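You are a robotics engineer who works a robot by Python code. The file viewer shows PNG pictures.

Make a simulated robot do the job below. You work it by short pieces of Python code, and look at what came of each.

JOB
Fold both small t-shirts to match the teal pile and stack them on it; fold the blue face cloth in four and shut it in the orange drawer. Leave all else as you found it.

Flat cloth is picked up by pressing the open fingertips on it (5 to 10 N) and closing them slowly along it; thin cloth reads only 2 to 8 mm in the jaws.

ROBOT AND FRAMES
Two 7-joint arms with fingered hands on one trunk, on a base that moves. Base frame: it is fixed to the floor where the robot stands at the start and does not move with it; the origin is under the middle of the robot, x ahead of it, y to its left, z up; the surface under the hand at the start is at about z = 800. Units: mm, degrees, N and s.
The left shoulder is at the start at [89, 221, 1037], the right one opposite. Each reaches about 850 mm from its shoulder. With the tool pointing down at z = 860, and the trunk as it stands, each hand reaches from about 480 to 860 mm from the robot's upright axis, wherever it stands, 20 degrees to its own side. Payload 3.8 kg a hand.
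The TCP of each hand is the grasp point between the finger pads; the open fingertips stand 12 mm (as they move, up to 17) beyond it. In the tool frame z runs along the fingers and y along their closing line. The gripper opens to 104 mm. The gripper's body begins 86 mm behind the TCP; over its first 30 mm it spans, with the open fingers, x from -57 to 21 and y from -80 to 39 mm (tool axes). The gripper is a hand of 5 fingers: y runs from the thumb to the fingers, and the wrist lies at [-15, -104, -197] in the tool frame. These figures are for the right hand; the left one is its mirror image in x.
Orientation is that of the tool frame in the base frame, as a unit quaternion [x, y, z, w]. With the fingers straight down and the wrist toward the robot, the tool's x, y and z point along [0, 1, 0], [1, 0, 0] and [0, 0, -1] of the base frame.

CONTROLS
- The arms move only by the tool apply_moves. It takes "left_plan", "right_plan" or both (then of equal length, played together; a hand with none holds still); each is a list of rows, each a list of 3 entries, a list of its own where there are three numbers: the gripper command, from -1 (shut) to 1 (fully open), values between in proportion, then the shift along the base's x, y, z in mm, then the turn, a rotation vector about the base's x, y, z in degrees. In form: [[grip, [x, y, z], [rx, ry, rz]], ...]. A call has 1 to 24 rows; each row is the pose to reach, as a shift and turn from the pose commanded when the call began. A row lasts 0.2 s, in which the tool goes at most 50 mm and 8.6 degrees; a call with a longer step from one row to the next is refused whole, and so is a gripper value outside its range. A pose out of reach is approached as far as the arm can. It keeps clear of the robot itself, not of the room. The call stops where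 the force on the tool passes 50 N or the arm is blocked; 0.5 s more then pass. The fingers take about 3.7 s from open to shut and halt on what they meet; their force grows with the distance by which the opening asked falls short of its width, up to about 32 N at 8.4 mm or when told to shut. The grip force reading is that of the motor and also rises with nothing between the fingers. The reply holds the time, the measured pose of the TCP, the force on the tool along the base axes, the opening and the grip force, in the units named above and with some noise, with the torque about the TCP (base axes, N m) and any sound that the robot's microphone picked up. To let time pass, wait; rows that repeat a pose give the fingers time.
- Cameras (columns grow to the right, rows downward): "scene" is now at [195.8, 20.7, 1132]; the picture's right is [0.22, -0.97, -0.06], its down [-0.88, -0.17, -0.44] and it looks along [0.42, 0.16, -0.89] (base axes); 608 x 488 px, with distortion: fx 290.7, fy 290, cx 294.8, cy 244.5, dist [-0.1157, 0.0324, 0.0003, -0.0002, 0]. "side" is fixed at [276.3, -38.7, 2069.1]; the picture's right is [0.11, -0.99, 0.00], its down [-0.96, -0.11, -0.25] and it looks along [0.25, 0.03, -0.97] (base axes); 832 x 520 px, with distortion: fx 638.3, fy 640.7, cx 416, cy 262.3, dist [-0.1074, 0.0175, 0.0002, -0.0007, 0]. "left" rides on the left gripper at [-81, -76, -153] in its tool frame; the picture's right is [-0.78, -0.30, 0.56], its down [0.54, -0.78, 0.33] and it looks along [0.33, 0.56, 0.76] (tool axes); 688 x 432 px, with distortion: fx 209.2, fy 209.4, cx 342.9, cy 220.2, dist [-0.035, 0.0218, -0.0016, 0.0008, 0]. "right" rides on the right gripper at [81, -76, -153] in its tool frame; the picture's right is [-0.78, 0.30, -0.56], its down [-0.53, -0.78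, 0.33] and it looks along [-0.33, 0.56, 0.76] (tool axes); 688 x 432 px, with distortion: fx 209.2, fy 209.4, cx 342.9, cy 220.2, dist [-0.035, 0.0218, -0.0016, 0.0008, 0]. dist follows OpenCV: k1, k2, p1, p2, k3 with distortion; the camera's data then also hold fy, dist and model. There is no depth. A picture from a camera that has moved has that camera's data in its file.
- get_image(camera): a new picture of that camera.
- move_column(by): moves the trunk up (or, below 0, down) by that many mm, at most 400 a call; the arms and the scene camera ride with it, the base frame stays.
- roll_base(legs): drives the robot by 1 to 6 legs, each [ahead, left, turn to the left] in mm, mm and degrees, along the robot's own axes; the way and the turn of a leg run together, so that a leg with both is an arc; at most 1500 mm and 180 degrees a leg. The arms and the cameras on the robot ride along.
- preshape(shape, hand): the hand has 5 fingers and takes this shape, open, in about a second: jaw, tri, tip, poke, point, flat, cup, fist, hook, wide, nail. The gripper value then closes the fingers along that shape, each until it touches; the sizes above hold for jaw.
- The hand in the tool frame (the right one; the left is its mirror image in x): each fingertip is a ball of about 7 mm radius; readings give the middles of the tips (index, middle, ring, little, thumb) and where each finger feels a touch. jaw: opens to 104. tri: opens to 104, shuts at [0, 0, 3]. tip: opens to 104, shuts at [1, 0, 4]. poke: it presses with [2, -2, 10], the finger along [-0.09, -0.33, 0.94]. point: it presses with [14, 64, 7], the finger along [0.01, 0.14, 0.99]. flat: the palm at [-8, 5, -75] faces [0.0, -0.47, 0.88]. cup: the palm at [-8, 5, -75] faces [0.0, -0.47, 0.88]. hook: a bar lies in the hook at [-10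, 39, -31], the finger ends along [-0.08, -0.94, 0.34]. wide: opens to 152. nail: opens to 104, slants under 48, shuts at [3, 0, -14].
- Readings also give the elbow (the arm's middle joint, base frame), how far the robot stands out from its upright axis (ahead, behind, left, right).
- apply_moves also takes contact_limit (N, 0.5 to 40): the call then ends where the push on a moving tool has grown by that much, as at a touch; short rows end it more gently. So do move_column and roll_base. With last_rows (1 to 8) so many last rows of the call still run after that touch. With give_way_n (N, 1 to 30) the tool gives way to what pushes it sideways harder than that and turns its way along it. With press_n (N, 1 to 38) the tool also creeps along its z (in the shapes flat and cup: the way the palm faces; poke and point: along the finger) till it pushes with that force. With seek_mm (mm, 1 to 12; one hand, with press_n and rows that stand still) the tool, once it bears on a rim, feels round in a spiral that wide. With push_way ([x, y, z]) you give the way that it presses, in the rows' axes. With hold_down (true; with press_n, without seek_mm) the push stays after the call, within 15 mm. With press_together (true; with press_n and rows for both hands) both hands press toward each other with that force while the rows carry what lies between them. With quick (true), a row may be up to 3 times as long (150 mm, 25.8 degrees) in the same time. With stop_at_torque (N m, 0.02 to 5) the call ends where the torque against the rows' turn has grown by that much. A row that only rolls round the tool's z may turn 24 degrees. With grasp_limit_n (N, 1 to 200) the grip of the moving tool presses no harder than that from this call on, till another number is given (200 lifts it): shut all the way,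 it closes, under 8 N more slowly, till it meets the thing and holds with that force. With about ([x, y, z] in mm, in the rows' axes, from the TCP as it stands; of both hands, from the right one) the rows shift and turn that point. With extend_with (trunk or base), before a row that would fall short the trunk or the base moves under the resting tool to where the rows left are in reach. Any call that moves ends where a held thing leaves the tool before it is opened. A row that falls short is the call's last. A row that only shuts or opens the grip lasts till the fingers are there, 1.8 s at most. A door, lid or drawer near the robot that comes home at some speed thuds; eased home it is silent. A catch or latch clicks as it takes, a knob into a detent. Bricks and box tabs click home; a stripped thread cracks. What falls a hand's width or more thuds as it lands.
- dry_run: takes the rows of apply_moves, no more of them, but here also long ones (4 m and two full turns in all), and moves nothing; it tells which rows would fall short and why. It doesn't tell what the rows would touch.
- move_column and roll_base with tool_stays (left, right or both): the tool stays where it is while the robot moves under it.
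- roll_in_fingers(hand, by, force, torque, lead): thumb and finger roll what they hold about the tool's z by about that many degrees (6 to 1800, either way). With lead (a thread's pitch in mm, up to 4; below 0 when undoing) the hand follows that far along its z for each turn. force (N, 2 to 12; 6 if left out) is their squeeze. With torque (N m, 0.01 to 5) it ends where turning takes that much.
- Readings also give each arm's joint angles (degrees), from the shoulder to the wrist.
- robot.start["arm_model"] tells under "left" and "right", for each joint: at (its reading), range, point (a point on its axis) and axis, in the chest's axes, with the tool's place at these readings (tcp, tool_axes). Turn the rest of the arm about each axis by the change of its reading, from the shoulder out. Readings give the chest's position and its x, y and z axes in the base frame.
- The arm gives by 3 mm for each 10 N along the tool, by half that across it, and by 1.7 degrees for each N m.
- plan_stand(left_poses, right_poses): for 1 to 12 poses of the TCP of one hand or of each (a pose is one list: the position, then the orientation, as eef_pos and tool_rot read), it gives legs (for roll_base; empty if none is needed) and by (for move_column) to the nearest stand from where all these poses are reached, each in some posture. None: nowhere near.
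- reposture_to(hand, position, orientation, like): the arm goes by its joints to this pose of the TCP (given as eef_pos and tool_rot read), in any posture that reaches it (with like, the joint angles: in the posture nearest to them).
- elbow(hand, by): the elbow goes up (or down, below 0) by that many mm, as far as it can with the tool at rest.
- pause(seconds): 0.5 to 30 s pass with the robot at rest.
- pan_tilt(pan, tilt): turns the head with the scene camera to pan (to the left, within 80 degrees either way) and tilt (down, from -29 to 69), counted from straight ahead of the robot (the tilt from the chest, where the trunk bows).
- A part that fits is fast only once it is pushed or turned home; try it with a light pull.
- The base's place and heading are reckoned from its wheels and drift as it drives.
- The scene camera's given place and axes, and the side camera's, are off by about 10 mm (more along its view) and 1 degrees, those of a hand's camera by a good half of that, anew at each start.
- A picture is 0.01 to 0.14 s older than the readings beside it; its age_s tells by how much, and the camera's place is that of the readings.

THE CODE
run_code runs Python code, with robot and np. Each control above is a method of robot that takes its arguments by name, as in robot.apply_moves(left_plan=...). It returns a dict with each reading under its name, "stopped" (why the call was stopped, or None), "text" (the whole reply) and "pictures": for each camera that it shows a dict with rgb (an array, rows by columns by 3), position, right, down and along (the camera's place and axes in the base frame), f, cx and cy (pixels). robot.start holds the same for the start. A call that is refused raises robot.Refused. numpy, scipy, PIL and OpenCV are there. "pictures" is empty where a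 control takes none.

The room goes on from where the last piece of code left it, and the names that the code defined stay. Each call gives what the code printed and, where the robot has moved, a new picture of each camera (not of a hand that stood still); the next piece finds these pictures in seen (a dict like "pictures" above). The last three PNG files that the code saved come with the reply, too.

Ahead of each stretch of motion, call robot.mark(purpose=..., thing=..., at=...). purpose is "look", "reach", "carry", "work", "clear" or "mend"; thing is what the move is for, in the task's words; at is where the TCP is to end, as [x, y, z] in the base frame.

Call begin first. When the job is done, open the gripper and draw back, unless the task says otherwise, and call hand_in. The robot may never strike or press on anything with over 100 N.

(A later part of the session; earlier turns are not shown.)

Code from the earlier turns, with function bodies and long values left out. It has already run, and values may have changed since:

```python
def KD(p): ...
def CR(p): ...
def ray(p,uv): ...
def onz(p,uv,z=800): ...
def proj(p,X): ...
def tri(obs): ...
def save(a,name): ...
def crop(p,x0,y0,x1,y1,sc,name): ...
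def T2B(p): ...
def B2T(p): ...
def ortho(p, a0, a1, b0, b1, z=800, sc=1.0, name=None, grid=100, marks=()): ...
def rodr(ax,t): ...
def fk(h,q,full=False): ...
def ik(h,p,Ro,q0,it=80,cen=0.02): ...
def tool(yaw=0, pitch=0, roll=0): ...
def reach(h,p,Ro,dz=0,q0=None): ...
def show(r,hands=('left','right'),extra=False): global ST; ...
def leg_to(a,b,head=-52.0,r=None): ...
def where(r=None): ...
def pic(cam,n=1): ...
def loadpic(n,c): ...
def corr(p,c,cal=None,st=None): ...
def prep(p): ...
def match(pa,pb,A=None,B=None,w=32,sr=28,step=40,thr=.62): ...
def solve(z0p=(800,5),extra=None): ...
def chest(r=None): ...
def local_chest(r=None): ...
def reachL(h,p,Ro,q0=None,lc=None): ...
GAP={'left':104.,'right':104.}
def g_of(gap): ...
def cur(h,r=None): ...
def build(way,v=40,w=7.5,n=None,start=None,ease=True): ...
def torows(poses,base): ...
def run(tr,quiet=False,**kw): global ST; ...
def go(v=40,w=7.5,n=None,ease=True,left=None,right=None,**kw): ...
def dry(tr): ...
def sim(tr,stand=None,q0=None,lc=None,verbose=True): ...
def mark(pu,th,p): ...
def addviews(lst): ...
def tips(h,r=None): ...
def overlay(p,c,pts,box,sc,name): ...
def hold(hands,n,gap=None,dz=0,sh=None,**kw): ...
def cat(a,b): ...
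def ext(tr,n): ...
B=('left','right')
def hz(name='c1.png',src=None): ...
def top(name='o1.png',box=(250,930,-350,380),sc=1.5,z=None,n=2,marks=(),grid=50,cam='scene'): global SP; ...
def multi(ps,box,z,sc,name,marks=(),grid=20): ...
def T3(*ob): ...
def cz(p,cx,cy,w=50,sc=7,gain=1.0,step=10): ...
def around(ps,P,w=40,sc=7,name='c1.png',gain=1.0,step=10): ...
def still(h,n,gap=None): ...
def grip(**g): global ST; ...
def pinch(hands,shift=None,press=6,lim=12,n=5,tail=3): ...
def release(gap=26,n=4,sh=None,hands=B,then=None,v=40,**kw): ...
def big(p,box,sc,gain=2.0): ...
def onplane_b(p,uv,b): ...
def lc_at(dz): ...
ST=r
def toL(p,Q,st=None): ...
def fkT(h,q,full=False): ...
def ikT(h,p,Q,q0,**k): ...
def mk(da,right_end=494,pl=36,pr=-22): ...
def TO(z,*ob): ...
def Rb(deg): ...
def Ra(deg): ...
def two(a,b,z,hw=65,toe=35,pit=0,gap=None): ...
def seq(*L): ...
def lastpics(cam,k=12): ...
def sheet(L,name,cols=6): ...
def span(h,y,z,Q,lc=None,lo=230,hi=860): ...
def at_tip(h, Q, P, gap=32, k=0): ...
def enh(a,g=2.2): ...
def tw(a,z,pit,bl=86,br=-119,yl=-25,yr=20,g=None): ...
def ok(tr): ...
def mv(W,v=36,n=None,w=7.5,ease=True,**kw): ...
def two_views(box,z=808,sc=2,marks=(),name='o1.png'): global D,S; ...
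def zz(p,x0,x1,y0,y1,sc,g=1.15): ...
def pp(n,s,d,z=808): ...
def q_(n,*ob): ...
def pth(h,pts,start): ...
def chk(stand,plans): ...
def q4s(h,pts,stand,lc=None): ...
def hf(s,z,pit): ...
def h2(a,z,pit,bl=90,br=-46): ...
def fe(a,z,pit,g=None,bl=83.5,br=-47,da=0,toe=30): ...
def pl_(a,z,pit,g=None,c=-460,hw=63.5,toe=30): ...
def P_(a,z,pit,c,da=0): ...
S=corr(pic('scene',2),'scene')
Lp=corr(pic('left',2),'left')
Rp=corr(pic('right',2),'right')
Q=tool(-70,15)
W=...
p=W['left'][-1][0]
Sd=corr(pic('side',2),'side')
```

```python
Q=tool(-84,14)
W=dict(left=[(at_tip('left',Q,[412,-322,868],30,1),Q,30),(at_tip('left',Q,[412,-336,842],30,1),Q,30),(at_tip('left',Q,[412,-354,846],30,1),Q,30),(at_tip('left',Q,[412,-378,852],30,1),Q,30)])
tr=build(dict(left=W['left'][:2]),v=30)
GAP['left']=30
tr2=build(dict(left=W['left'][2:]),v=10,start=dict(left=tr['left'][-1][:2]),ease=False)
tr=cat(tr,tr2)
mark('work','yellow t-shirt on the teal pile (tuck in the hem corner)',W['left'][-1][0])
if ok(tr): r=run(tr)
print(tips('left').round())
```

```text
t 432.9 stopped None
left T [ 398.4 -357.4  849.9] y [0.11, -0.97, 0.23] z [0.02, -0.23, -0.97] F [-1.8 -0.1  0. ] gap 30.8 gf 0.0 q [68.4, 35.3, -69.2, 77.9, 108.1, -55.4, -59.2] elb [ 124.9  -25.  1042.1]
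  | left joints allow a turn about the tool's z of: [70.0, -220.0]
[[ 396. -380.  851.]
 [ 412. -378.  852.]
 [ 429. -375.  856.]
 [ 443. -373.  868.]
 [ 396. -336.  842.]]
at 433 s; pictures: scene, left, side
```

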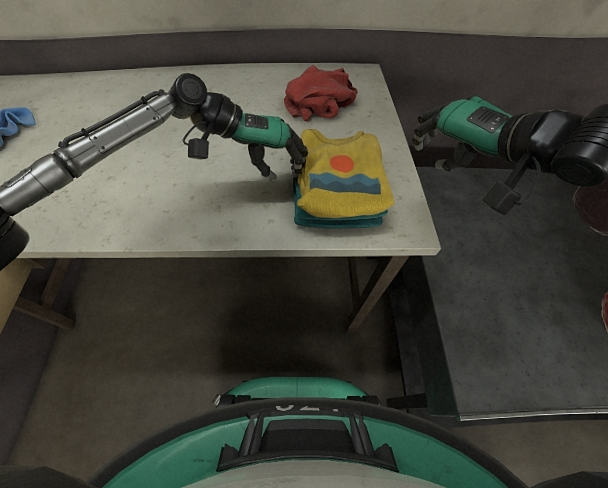

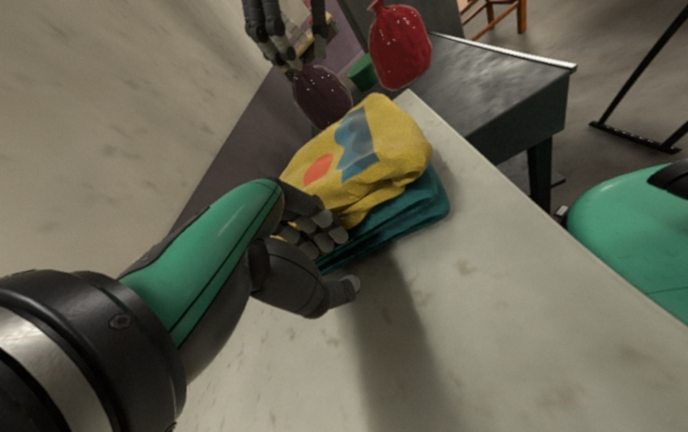

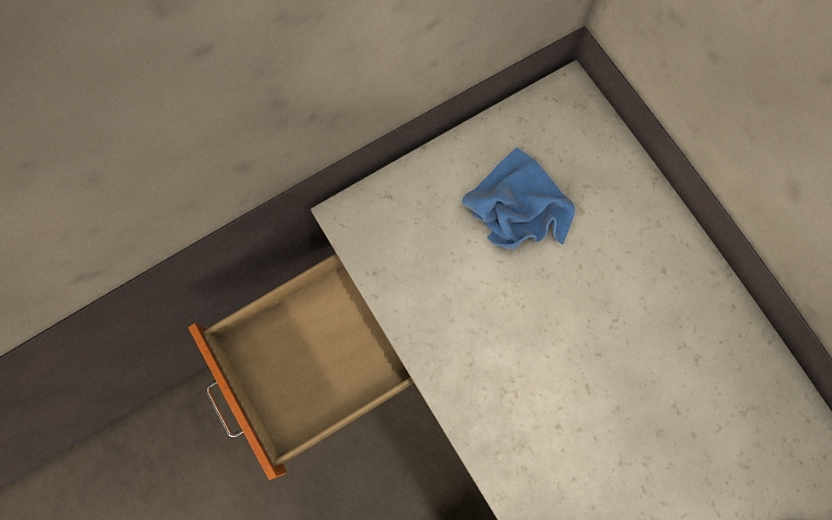

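```python
S0=S;S=corr(pic('scene',2),'scene');Rp0=Rp;Rp=corr(pic('right',2),'right')
save(np.hstack([zz(S0,270,410,110,240,5),zz(S,270,410,110,240,5)]),'s.png')
save(np.hstack([zz(Rp0,90,370,30,290,2.5),zz(Rp,90,370,30,290,2.5)]),'h.png')
```

```text
at 433 s; pictures: s.png, h.png
```

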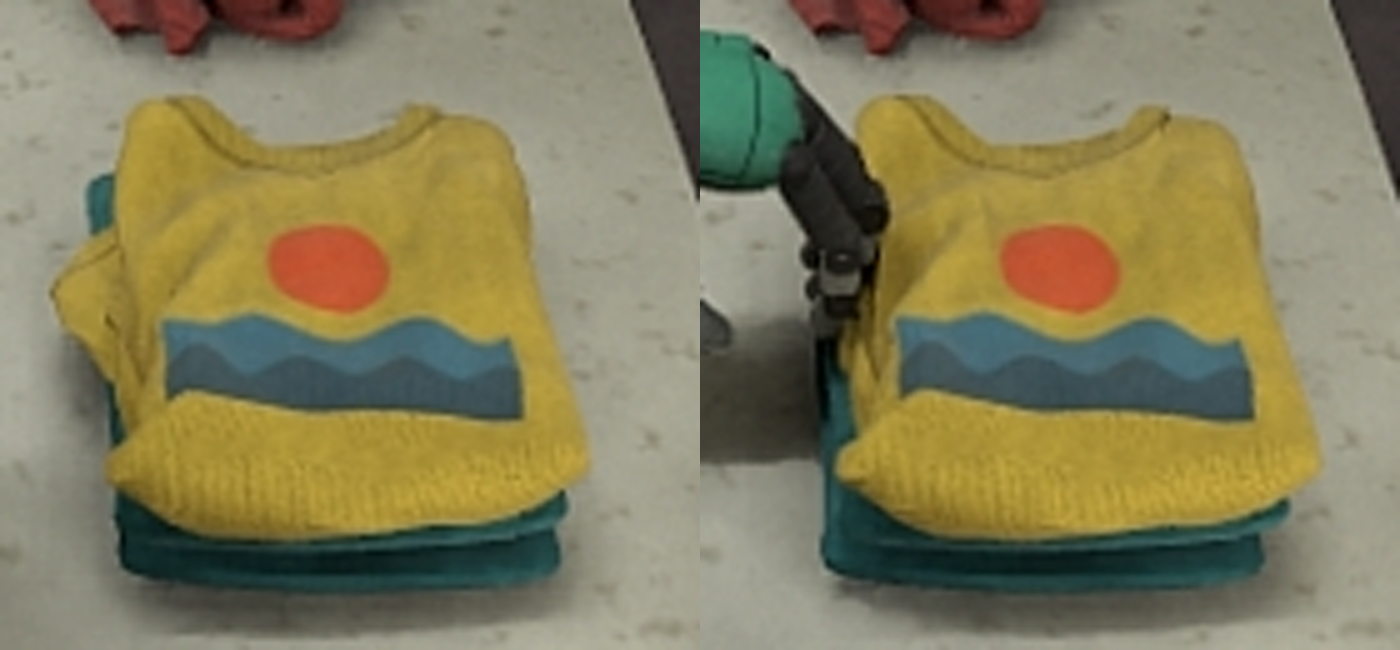

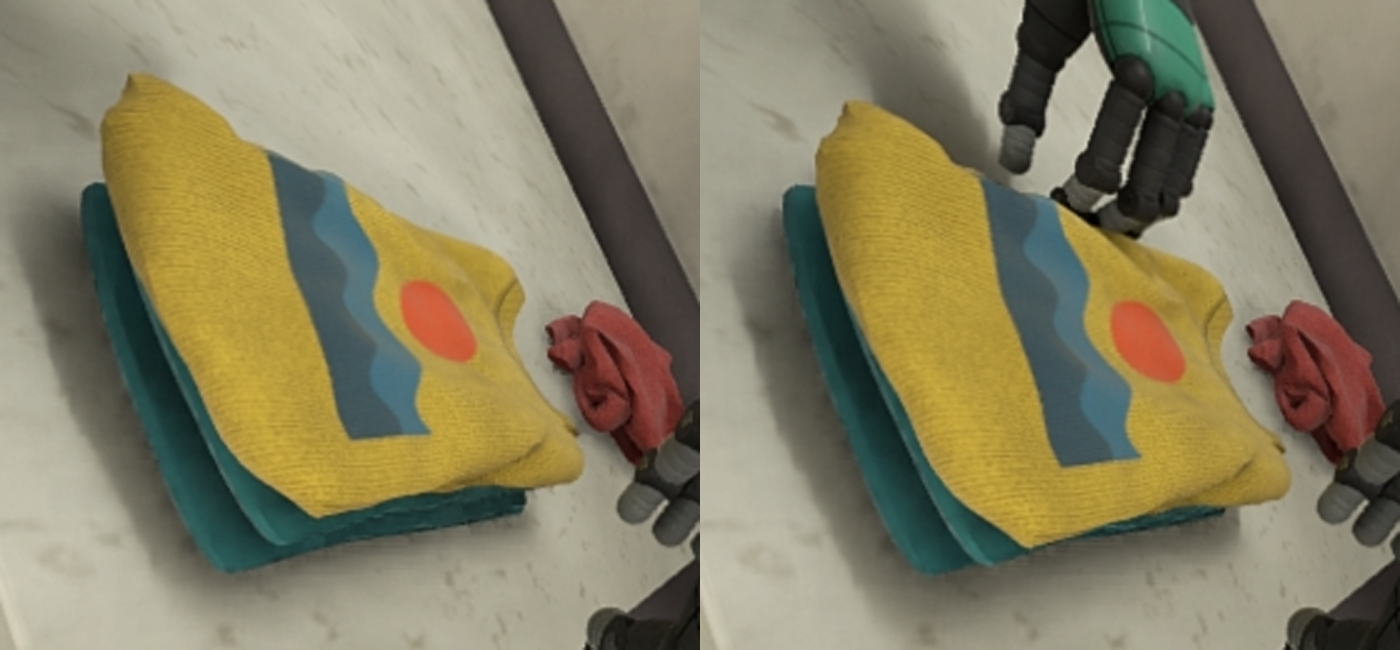

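```python
Q=tool(86,14)
W=[(at_tip('right',Q,[385,-602,875],30,1),Q,30),(at_tip('right',Q,[385,-582,845],30,1),Q,30),(at_tip('right',Q,[385,-570,842],30,1),Q,30),(at_tip('right',Q,[385,-554,842],30,1),Q,30)]
GAP['right']=30
tr=build(dict(right=W[:2]),v=30)
tr2=build(dict(right=W[2:]),v=7,start=dict(right=tr['right'][-1][:2]),ease=False)
tr=cat(tr,tr2)
mark('mend','teal pile with the yellow t-shirt (square it)',W[-1][0])
if ok(tr): r=run(tr)
print(tips('right').round())
S=corr(pic('scene',2),'scene')
save(np.hstack([zz(S0,270,410,110,240,5),zz(S,270,410,110,240,5)]),'s.png')
```

```text
t 436.5 stopped None
right T [ 372.5 -575.4  840.9] y [0.07, 0.97, 0.24] z [0.01, 0.24, -0.97] F [-0.2 -0.7  0.3] gap 29.1 gf 0.0 q [53.2, 48.4, -48.8, 79.7, 110.1, -70.8, -73.7] elb [  62.  -817.4 1023.9]
  | right_touch: [[9.1, 26.5, 7.9], [-6.8, 27.5, 8.1], -, -, -]
  | right joints allow a turn about the tool's z of: [220.0, -110.0]
[[ 368. -554.  842.]
 [ 385. -555.  842.]
 [ 401. -556.  845.]
 [ 417. -558.  859.]
 [ 370. -597.  832.]]
at 437 s; pictures: scene, right, side, s.png
```

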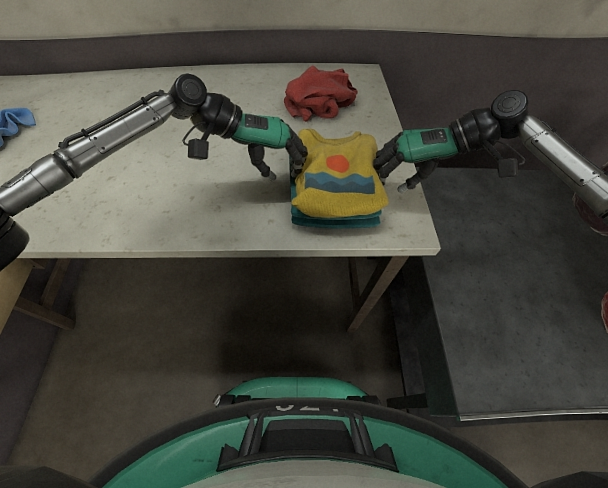

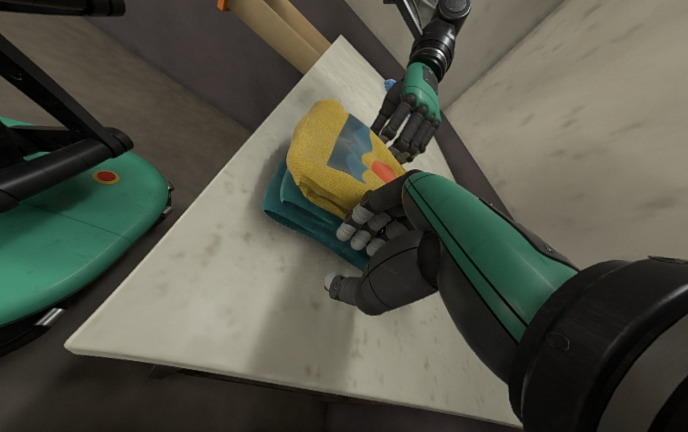

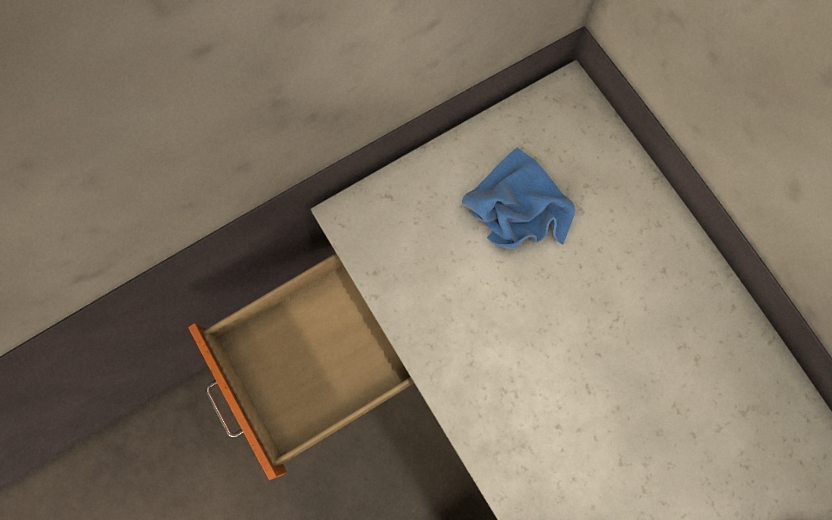

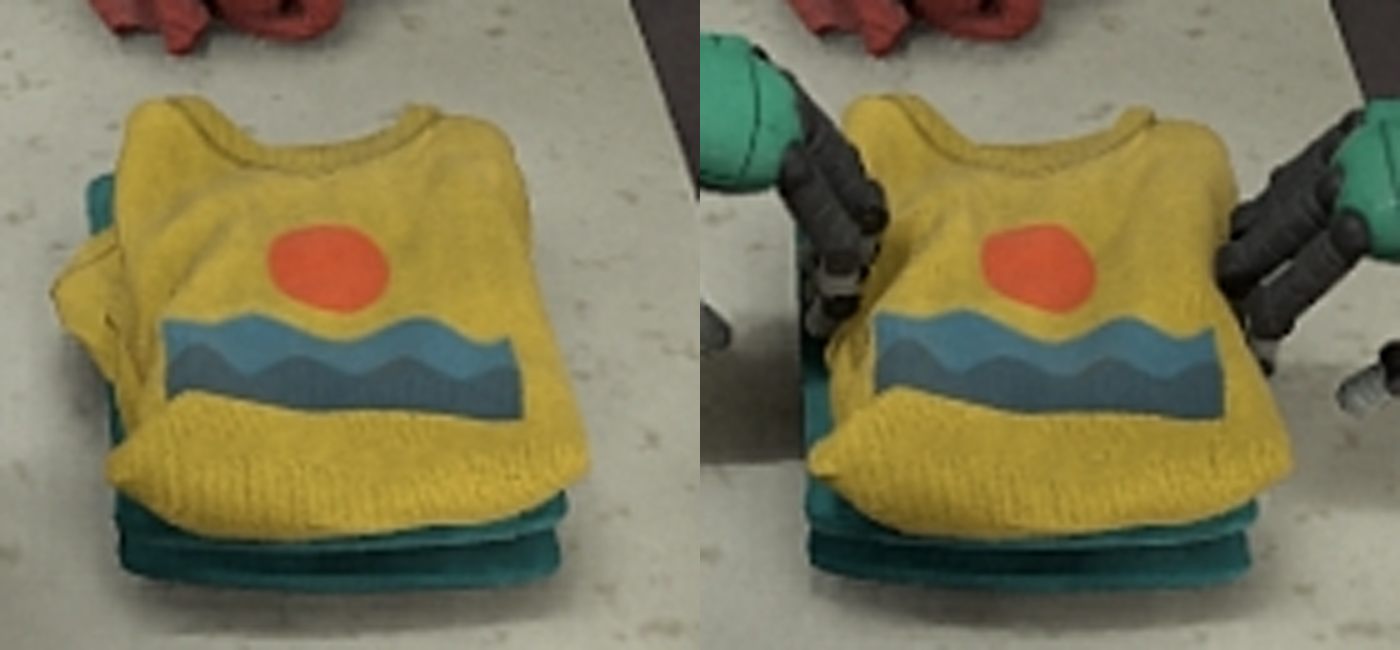

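```python
pl,Ql=cur('left');pr,Qr=cur('right')
mark('clear','teal pile',[400,-690,1000])
W=dict(left=[(pl+[0,25,6],Ql,30),(pl+[5,55,60],tool(-70,15),30),([430,-300,990],tool(-45,25),30)],
       right=[(pr+[0,-25,6],Qr,30),(pr+[5,-55,60],tool(70,15),30),([420,-680,990],tool(45,25),30)])
r=mv(W,v=36)
if r and not r['stopped']:
    S=corr(pic('scene',2),'scene')
    save(np.hstack([zz(S0,270,410,110,240,5),zz(S,270,410,110,240,5)]),'s.png');S1=S
    mark('reach','red t-shirt',[600,-590,990])
    r=robot.roll_base(legs=[leg_to(30,-300)]);show(r);print(where())
```

```text
t 438.7 stopped None
left T [ 430.1 -300.9  990.1] y [0.64, -0.64, 0.43] z [0.3, -0.3, -0.9] F [-0.9  0.2 -0.4] gap 30.8 gf 0.1 q [75.1, 56.6, -68.5, 106.9, 75.4, -33.6, 4.1] elb [  71.3   57.1 1096.1]
right T [ 419.7 -680.   989.6] y [0.64, 0.64, 0.43] z [0.3, 0.3, -0.9] F [-0.5  0.5  0. ] gap 29.4 gf 0.1 q [48.1, 72.8, -36.8, 97.4, 114.0, -43.3, -41.9] elb [ -17.  -887.6 1093. ]
  | left joints allow a turn about the tool's z of: [170.0, -160.0]
  | right joints allow a turn about the tool's z of: [20.0, -140.0]
t 441.2 stopped None
left T [ 617.6 -209.4  990.1] y [0.64, -0.64, 0.43] z [0.3, -0.3, -0.9] F [-1.1 -0.3 -0.5] gap 30.8 gf 0.0 q [75.1, 56.6, -68.4, 106.8, 75.6, -33.7, 3.8] elb [ 257.5  148.  1096. ]
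right T [ 607.8 -589.   989.2] y [0.64, 0.64, 0.42] z [0.3, 0.3, -0.91] F [-0.2  0.5  0.1] gap 29.4 gf 0.1 q [48.0, 72.8, -36.8, 97.4, 114.0, -43.2, -42.0] elb [ 171.2 -797.6 1093. ]
[  35.6 -303.2    0.2]
at 441 s; pictures: scene, right, left, side, s.png
```

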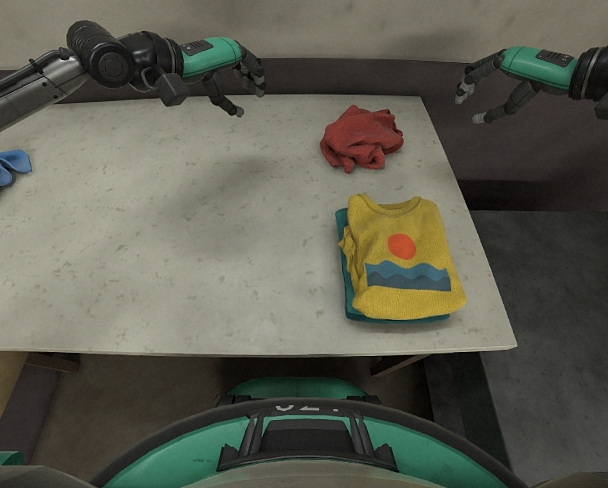

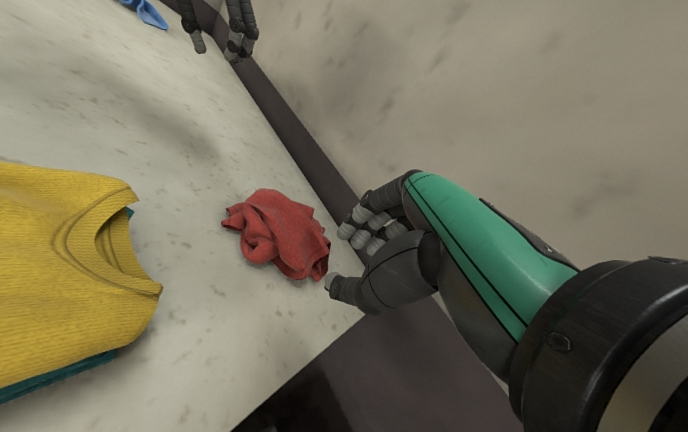

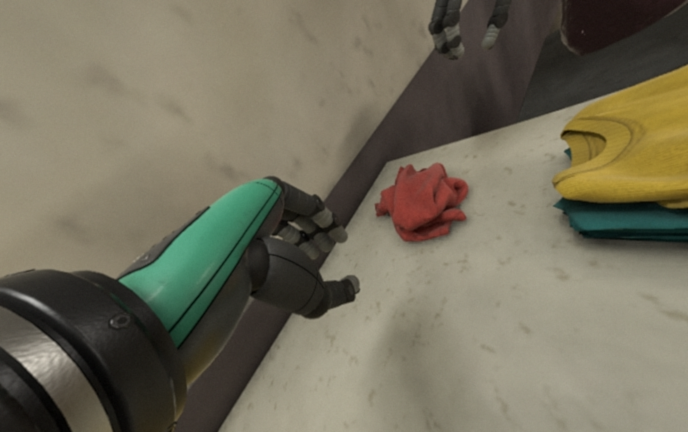

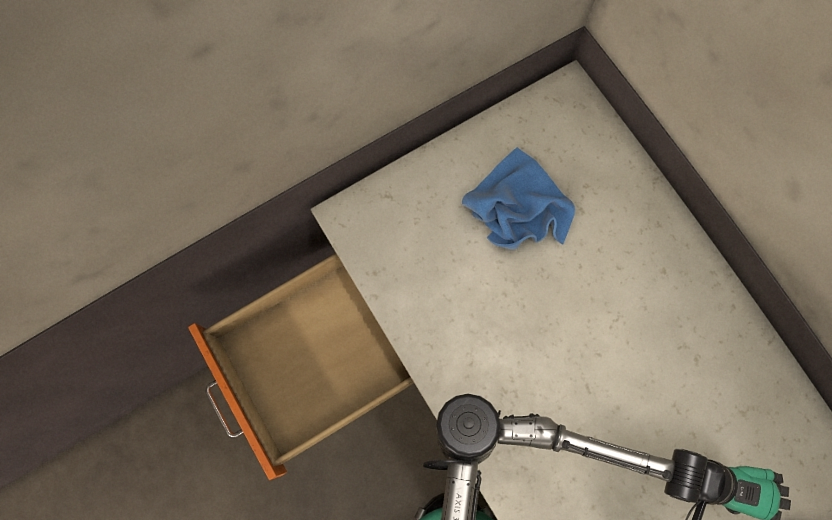

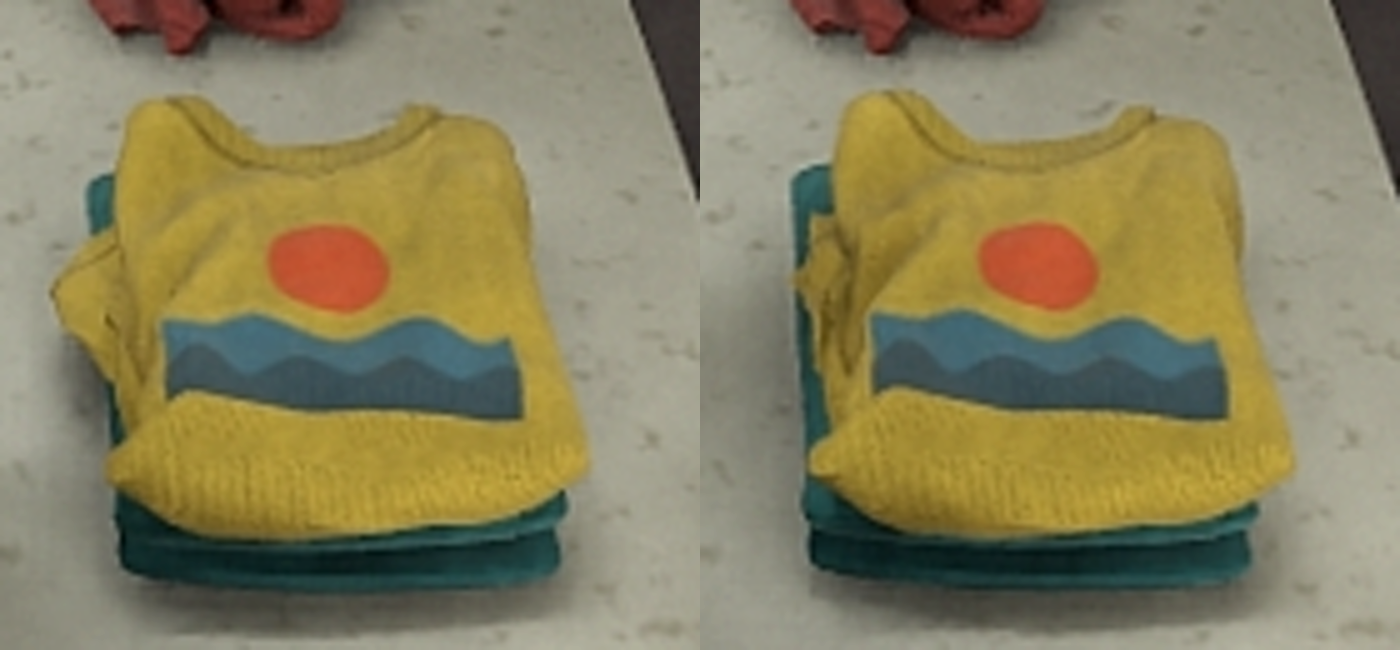

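```python
S=corr(pic('scene',4),'scene');Lp=corr(pic('left',4),'left');Rp=corr(pic('right',4),'right')
save(zz(S,310,415,95,185,10,1.5),'s.png')
save(np.hstack([zz(Lp,365,480,150,255,7,1.5),zz(Rp,215,340,180,285,7,1.5)]),'h.png')
```

```text
at 441 s; pictures: s.png, h.png
```

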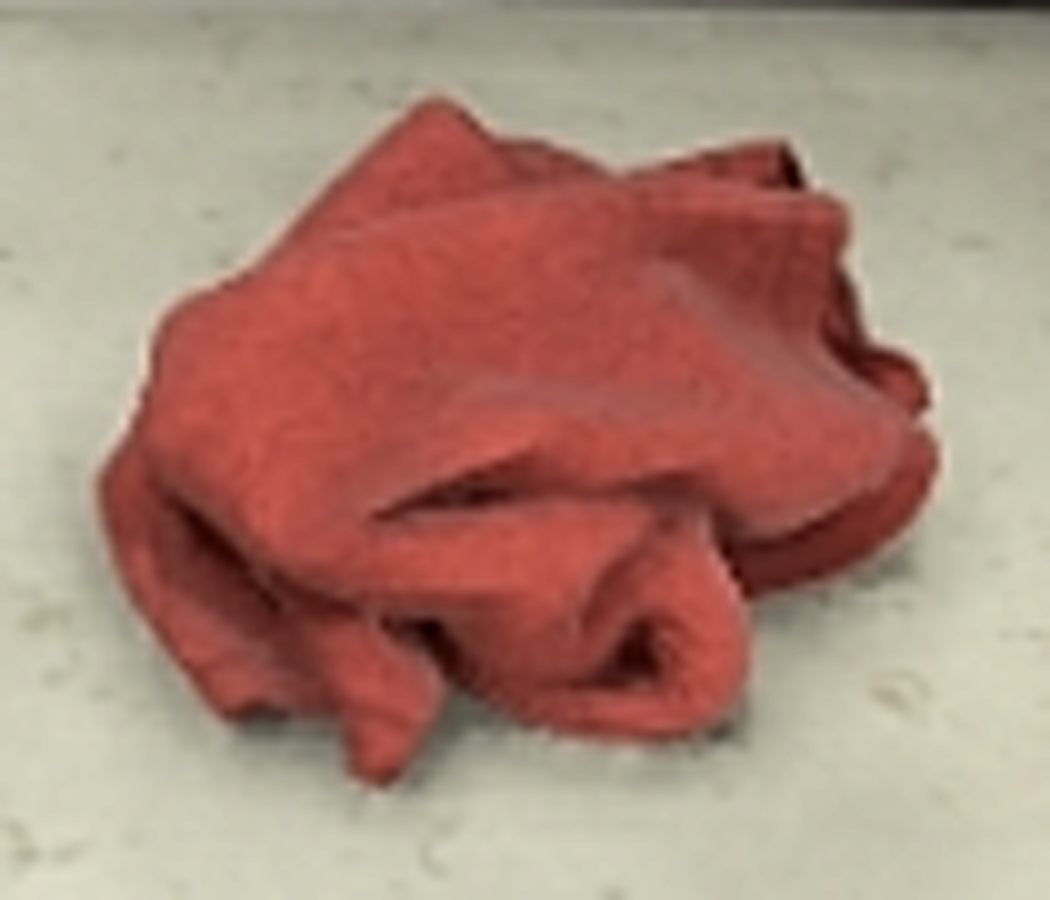

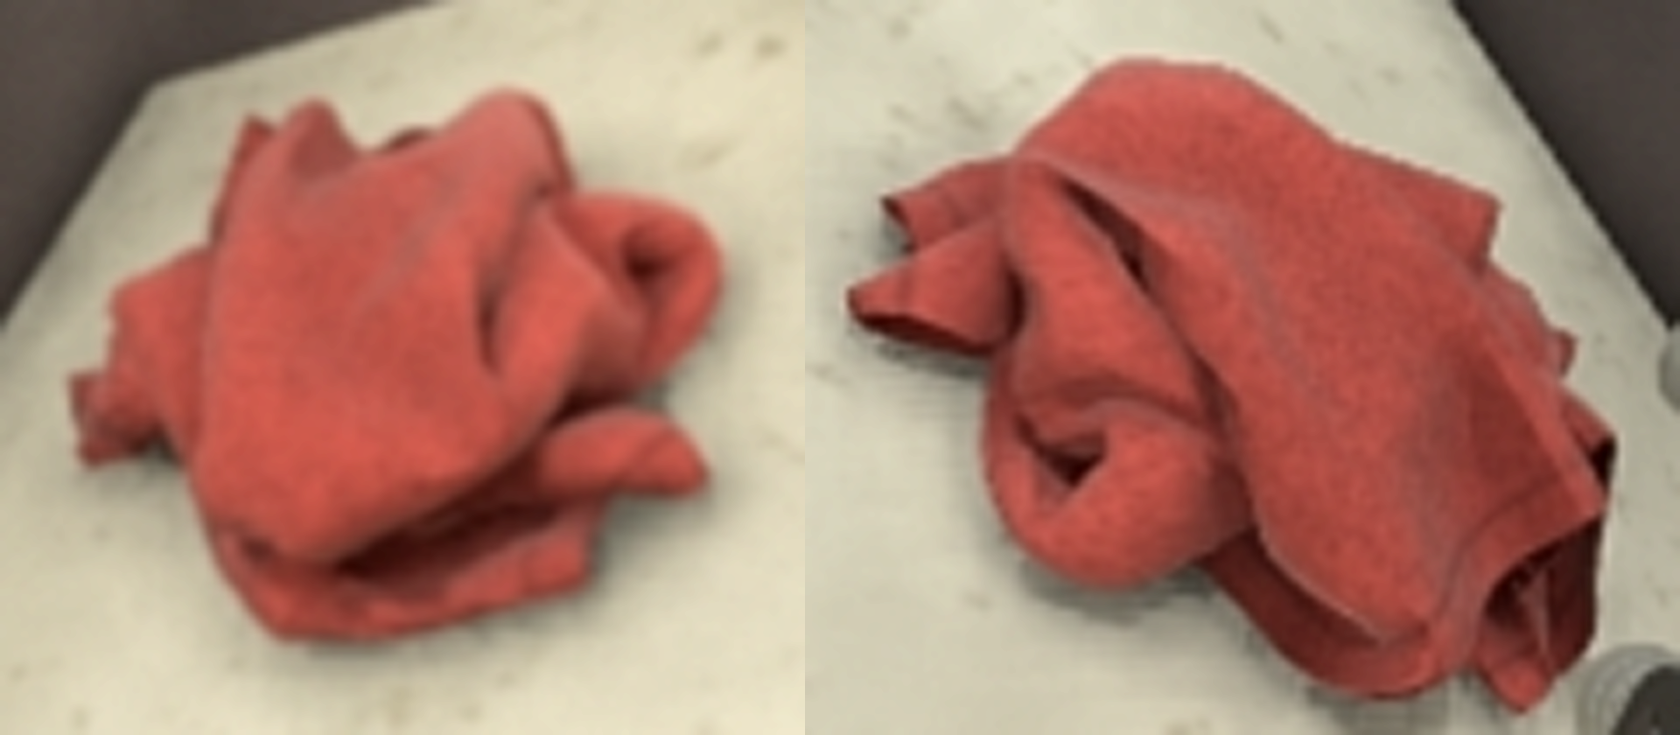

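```python
s_=lambda x,y:(S,(310+x/10-.45,95+y/10-.45));l_=lambda x,y:(Lp,(365+x/7-.43,150+y/7-.43));r_=lambda x,y:(Rp,(215+(x-805)/7-.43,180+y/7-.43))
q_('cuff tip1',s_(375,785),l_(705,488),r_(850,300))
q_('cuff tip2',s_(228,715),l_(588,578),r_(885,198))
q_('hem peak',s_(845,205),l_(315,100),r_(1600,510))
q_('hem low',s_(785,145),l_(252,118),r_(1612,440))
q_('hem peak2',s_(910,420),l_(505,90),r_(1440,630))
q_('far peak',s_(435,97),r_(1497,200))
q_('knot',s_(630,650),l_(648,262),r_(1072,465))
q_('left bump',s_(175,315),l_(290,545))
q_('low right',s_(925,400),r_(1525,710))
print(S['position'],B2T(S['position']))
```

```text
cuff tip1 [ 629.5 -404.5  805. ] [2.4, 2.9, 1.3]
cuff tip2 [ 646.5 -373.5  808.1] [1.6, 2.6, 1.2]
hem peak [ 768.9 -522.4  858.1] [1.0, 2.4, 1.4]
hem low [ 779.4 -506.8  867.1] [1.6, 3.5, 2.1]
hem peak2 [ 716.9 -534.4  837.1] [1.0, 2.2, 1.5]
far peak [ 783.7 -424.2  872.1] [0.0, 0.0]
knot [ 655.9 -464.6  821.2] [2.3, 4.0, 2.4]
left bump [ 710.9 -357.5  852.1] [10.2, 10.2]
low right [ 756.7 -553.3  810.1] [0.9, 0.9]
[-130.4 -314.6 1268.4] [ 167.7 -296.4 1268.4]
at 441 s; pictures: none, as the robot has not moved
```

```python
QL=tool(-72,10);QR=tool(15,25)
W=dict(left=[([640,-300,940],tool(-62,15),36),([650,-366,862],QL,36)],right=[([700,-545,960],tool(28,25),28),([752,-518,898],QR,28)])
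tr=build(W,v=36);print(ok(tr),ok(build(dict(left=W['left']+[([652,-370,812],QL,36)],right=W['right']+[([768,-514,846],QR,28)]))))
mark('reach','red t-shirt',[652,-370,812])
if ok(tr): r=run(tr)
S=corr(pic('scene',3),'scene');Lp=corr(pic('left',3),'left');Rp=corr(pic('right',3),'right')
save(np.hstack([zz(Lp,280,500,130,350,3.6,1.4),zz(Rp,190,410,130,350,3.6,1.4)]),'h.png')
```

```text
True True
t 443.3 stopped None
left T [ 648.6 -366.1  861.9] y [0.31, -0.94, 0.17] z [0.05, -0.17, -0.98] F [-1.6 -0.6 -0.1] gap 35.0 gf 0.2 q [76.2, 14.6, -73.2, 58.9, 96.1, -49.8, -41.9] elb [ 357.2  -35.2 1059. ]
right T [ 750.9 -517.9  898. ] y [0.87, 0.23, 0.43] z [0.41, 0.11, -0.9] F [-0.4  0.3  0.2] gap 27.7 gf 0.1 q [57.8, 41.8, -50.1, 79.5, 41.8, -34.0, 20.5] elb [ 277.1 -701.1 1022.1]
  | left joints allow a turn about the tool's z of: [30.0, -140.0]
  | right joints allow a turn about the tool's z of: [130.0, -10.0]
at 443 s; pictures: scene, right, left, side, h.png
```

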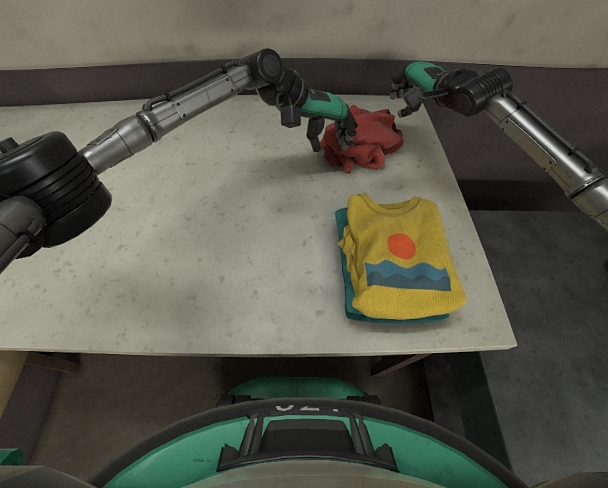

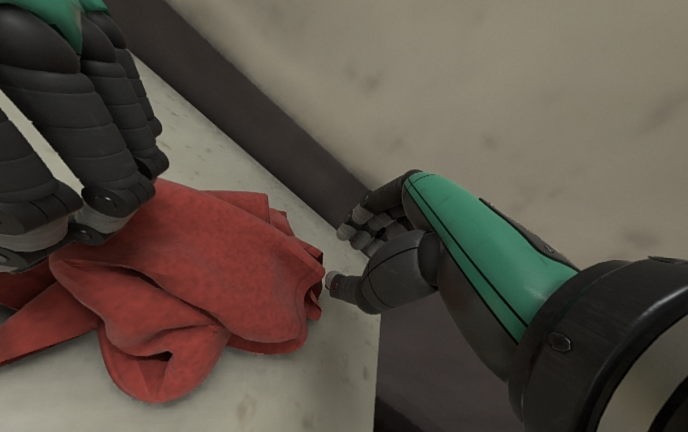

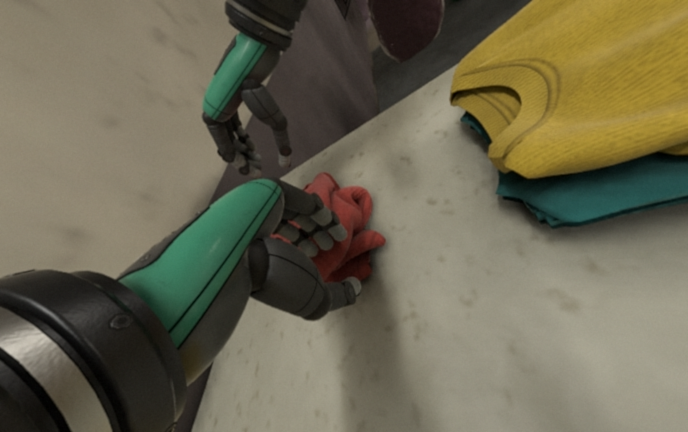

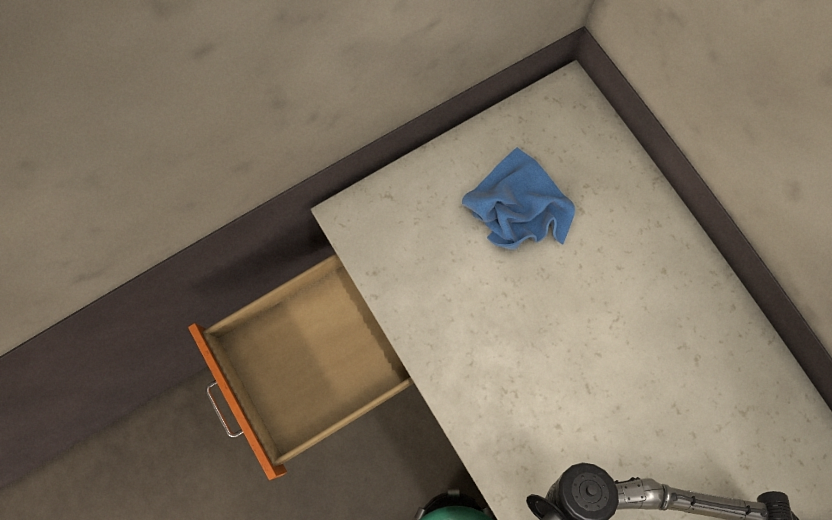

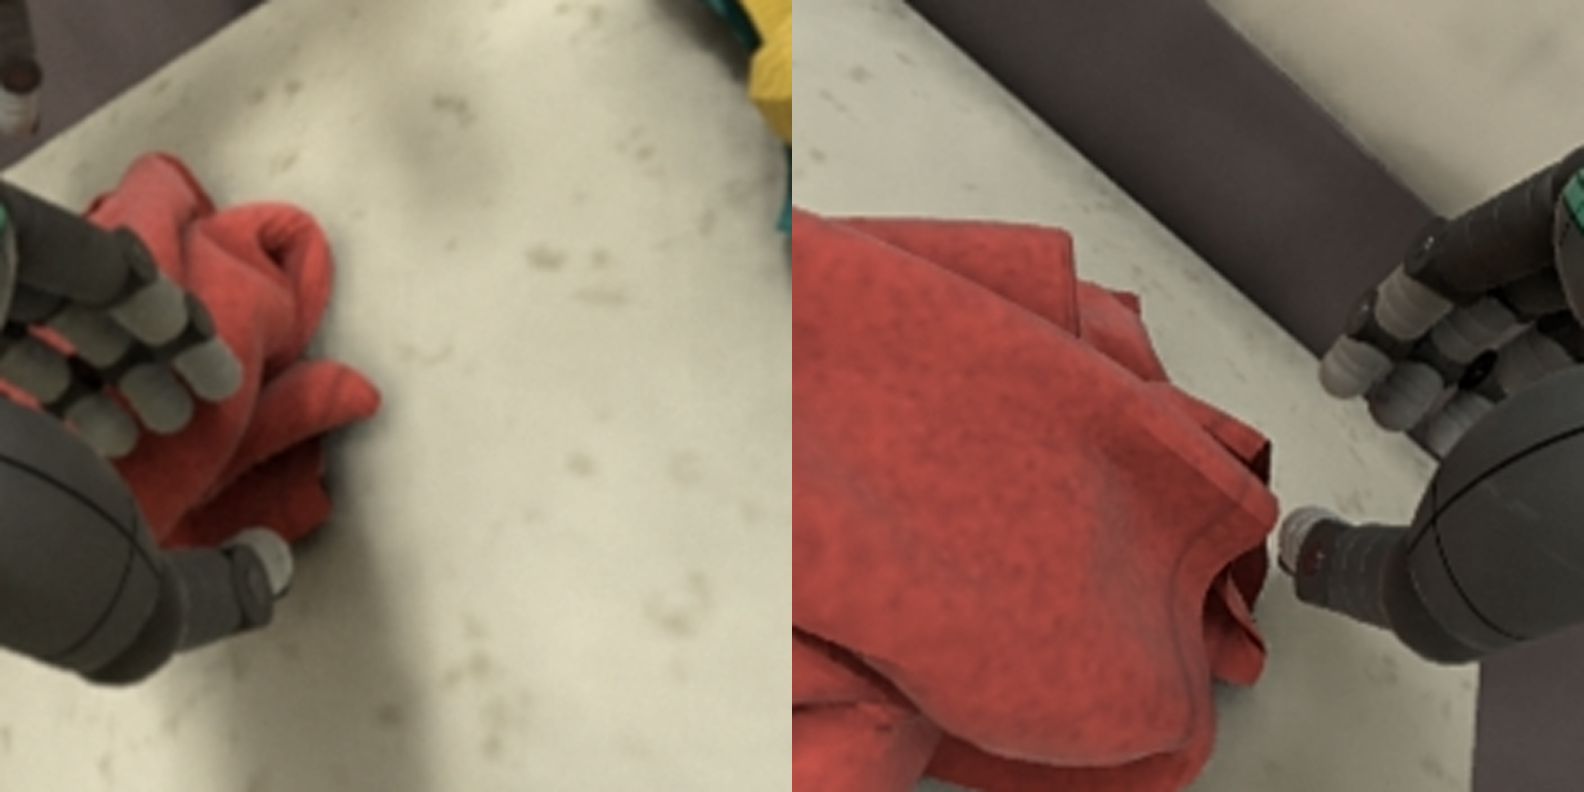

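```python
W=dict(left=[([651,-369,814],QL,36)],right=[([764,-512,847],QR,28)])
r=mv(W,v=18)
if r and not r['stopped']:
    mark('work','red t-shirt',[651,-369,814])
    r=run(ext(hold(B,5,gap=0,sh={'left':[0,0,-2]}),2),grasp_limit_n=14)
    hz('h.png')
```

```text
t 444.6 stopped None
left T [ 651.7 -369.1  817.2] y [0.31, -0.94, 0.18] z [0.05, -0.17, -0.98] F [-1.7  1.1  5.5] gap 35.3 gf 0.0 q [72.2, 10.8, -72.0, 51.6, 96.3, -47.7, -48.6] elb [ 352.1  -54.3 1040. ]
right T [ 763.5 -512.   847.2] y [0.87, 0.24, 0.42] z [0.41, 0.11, -0.91] F [-0.5  0.2  0.7] gap 27.7 gf 0.1 q [56.5, 36.6, -51.7, 70.2, 41.0, -27.5, 17.7] elb [ 284.9 -678.2 1007. ]
  | left_touch: [-, -, -, -, [-2.9, -29.4, 12.2]]
  | left joints allow a turn about the tool's z of: [20.0, -20.0]
  | right joints allow a turn about the tool's z of: [110.0, -10.0]
t 448.8 stopped None
left T [ 651.6 -368.8  812.8] y [0.31, -0.94, 0.17] z [0.05, -0.17, -0.98] F [-1.5 -0.2  2. ] gap 0.0 gf 14.5 q [71.9, 10.6, -72.0, 51.3, 96.3, -47.5, -48.9] elb [ 351.6  -55.3 1037.9]
right T [ 763.9 -512.2  847.5] y [0.88, 0.23, 0.42] z [0.41, 0.11, -0.91] F [-0.5  0.4  0.2] gap 5.0 gf 14.2 q [56.5, 36.6, -51.6, 70.3, 40.9, -27.6, 17.8] elb [ 285.  -679.4 1007. ]
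  | left_mean force: [-1.4, 1.08, 2.2]
  | right_mean force: [0.09, 0.74, 0.31]
  | left joints allow a turn about the tool's z of: [20.0, -20.0]
  | right joints allow a turn about the tool's z of: [110.0, -10.0]
at 449 s; pictures: scene, right, left, side, h.png
```

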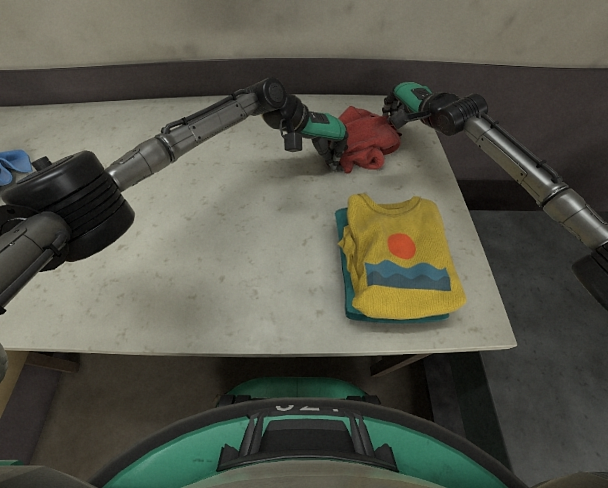

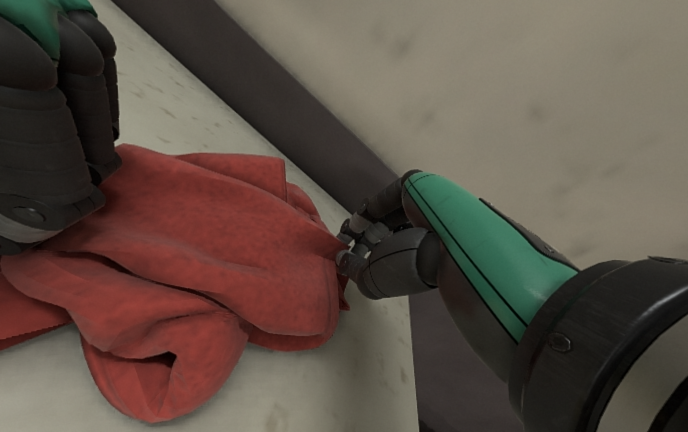

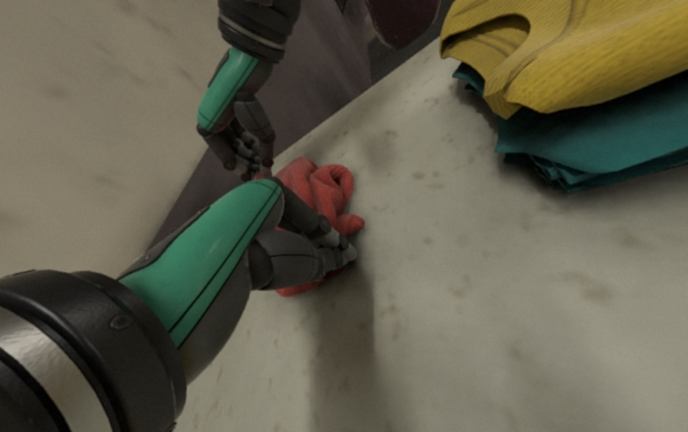

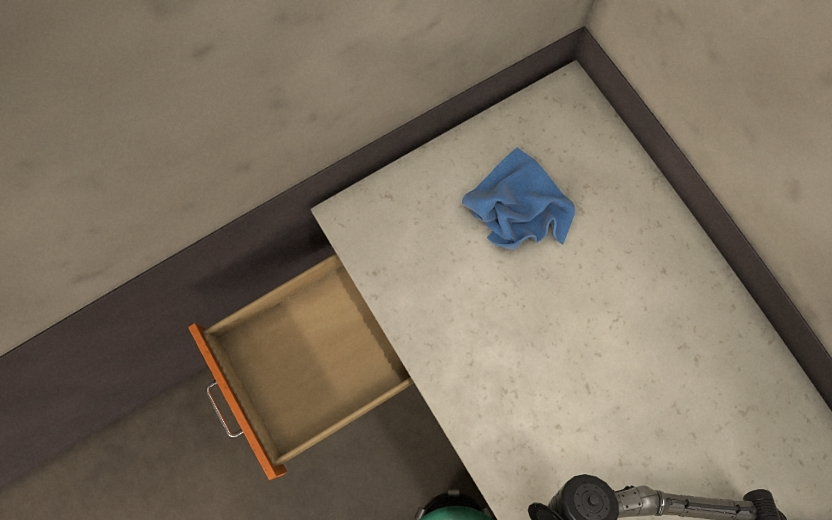

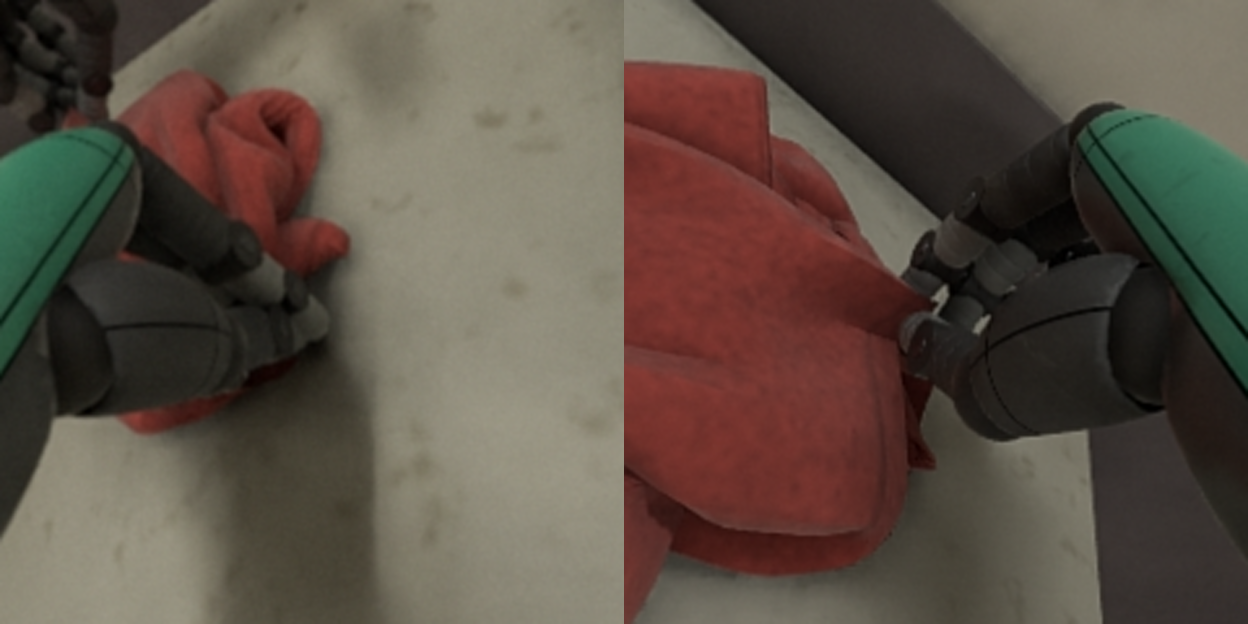

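```python
mark('mend','red t-shirt',[662,-368,838])
r=run(ext(build(dict(left=[([656,-367,830],QL,18),([662,-366,838],QL,36)]),n=5),1))
Lq=corr(pic('left',3),'left');save(zz(Lq,260,420,160,320,6,1.7),'h.png')
```

```text
t 450.6 stopped None
left T [ 661.9 -366.5  837.2] y [0.3, -0.94, 0.18] z [0.06, -0.17, -0.98] F [-1.7 -0.4 -0.2] gap 32.8 gf 0.0 q [74.1, 10.4, -70.8, 50.6, 96.3, -49.7, -48.6] elb [ 355.8  -56.  1048.9]
  | left joints allow a turn about the tool's z of: [20.0, -130.0]
at 451 s; pictures: scene, left, side, h.png
```

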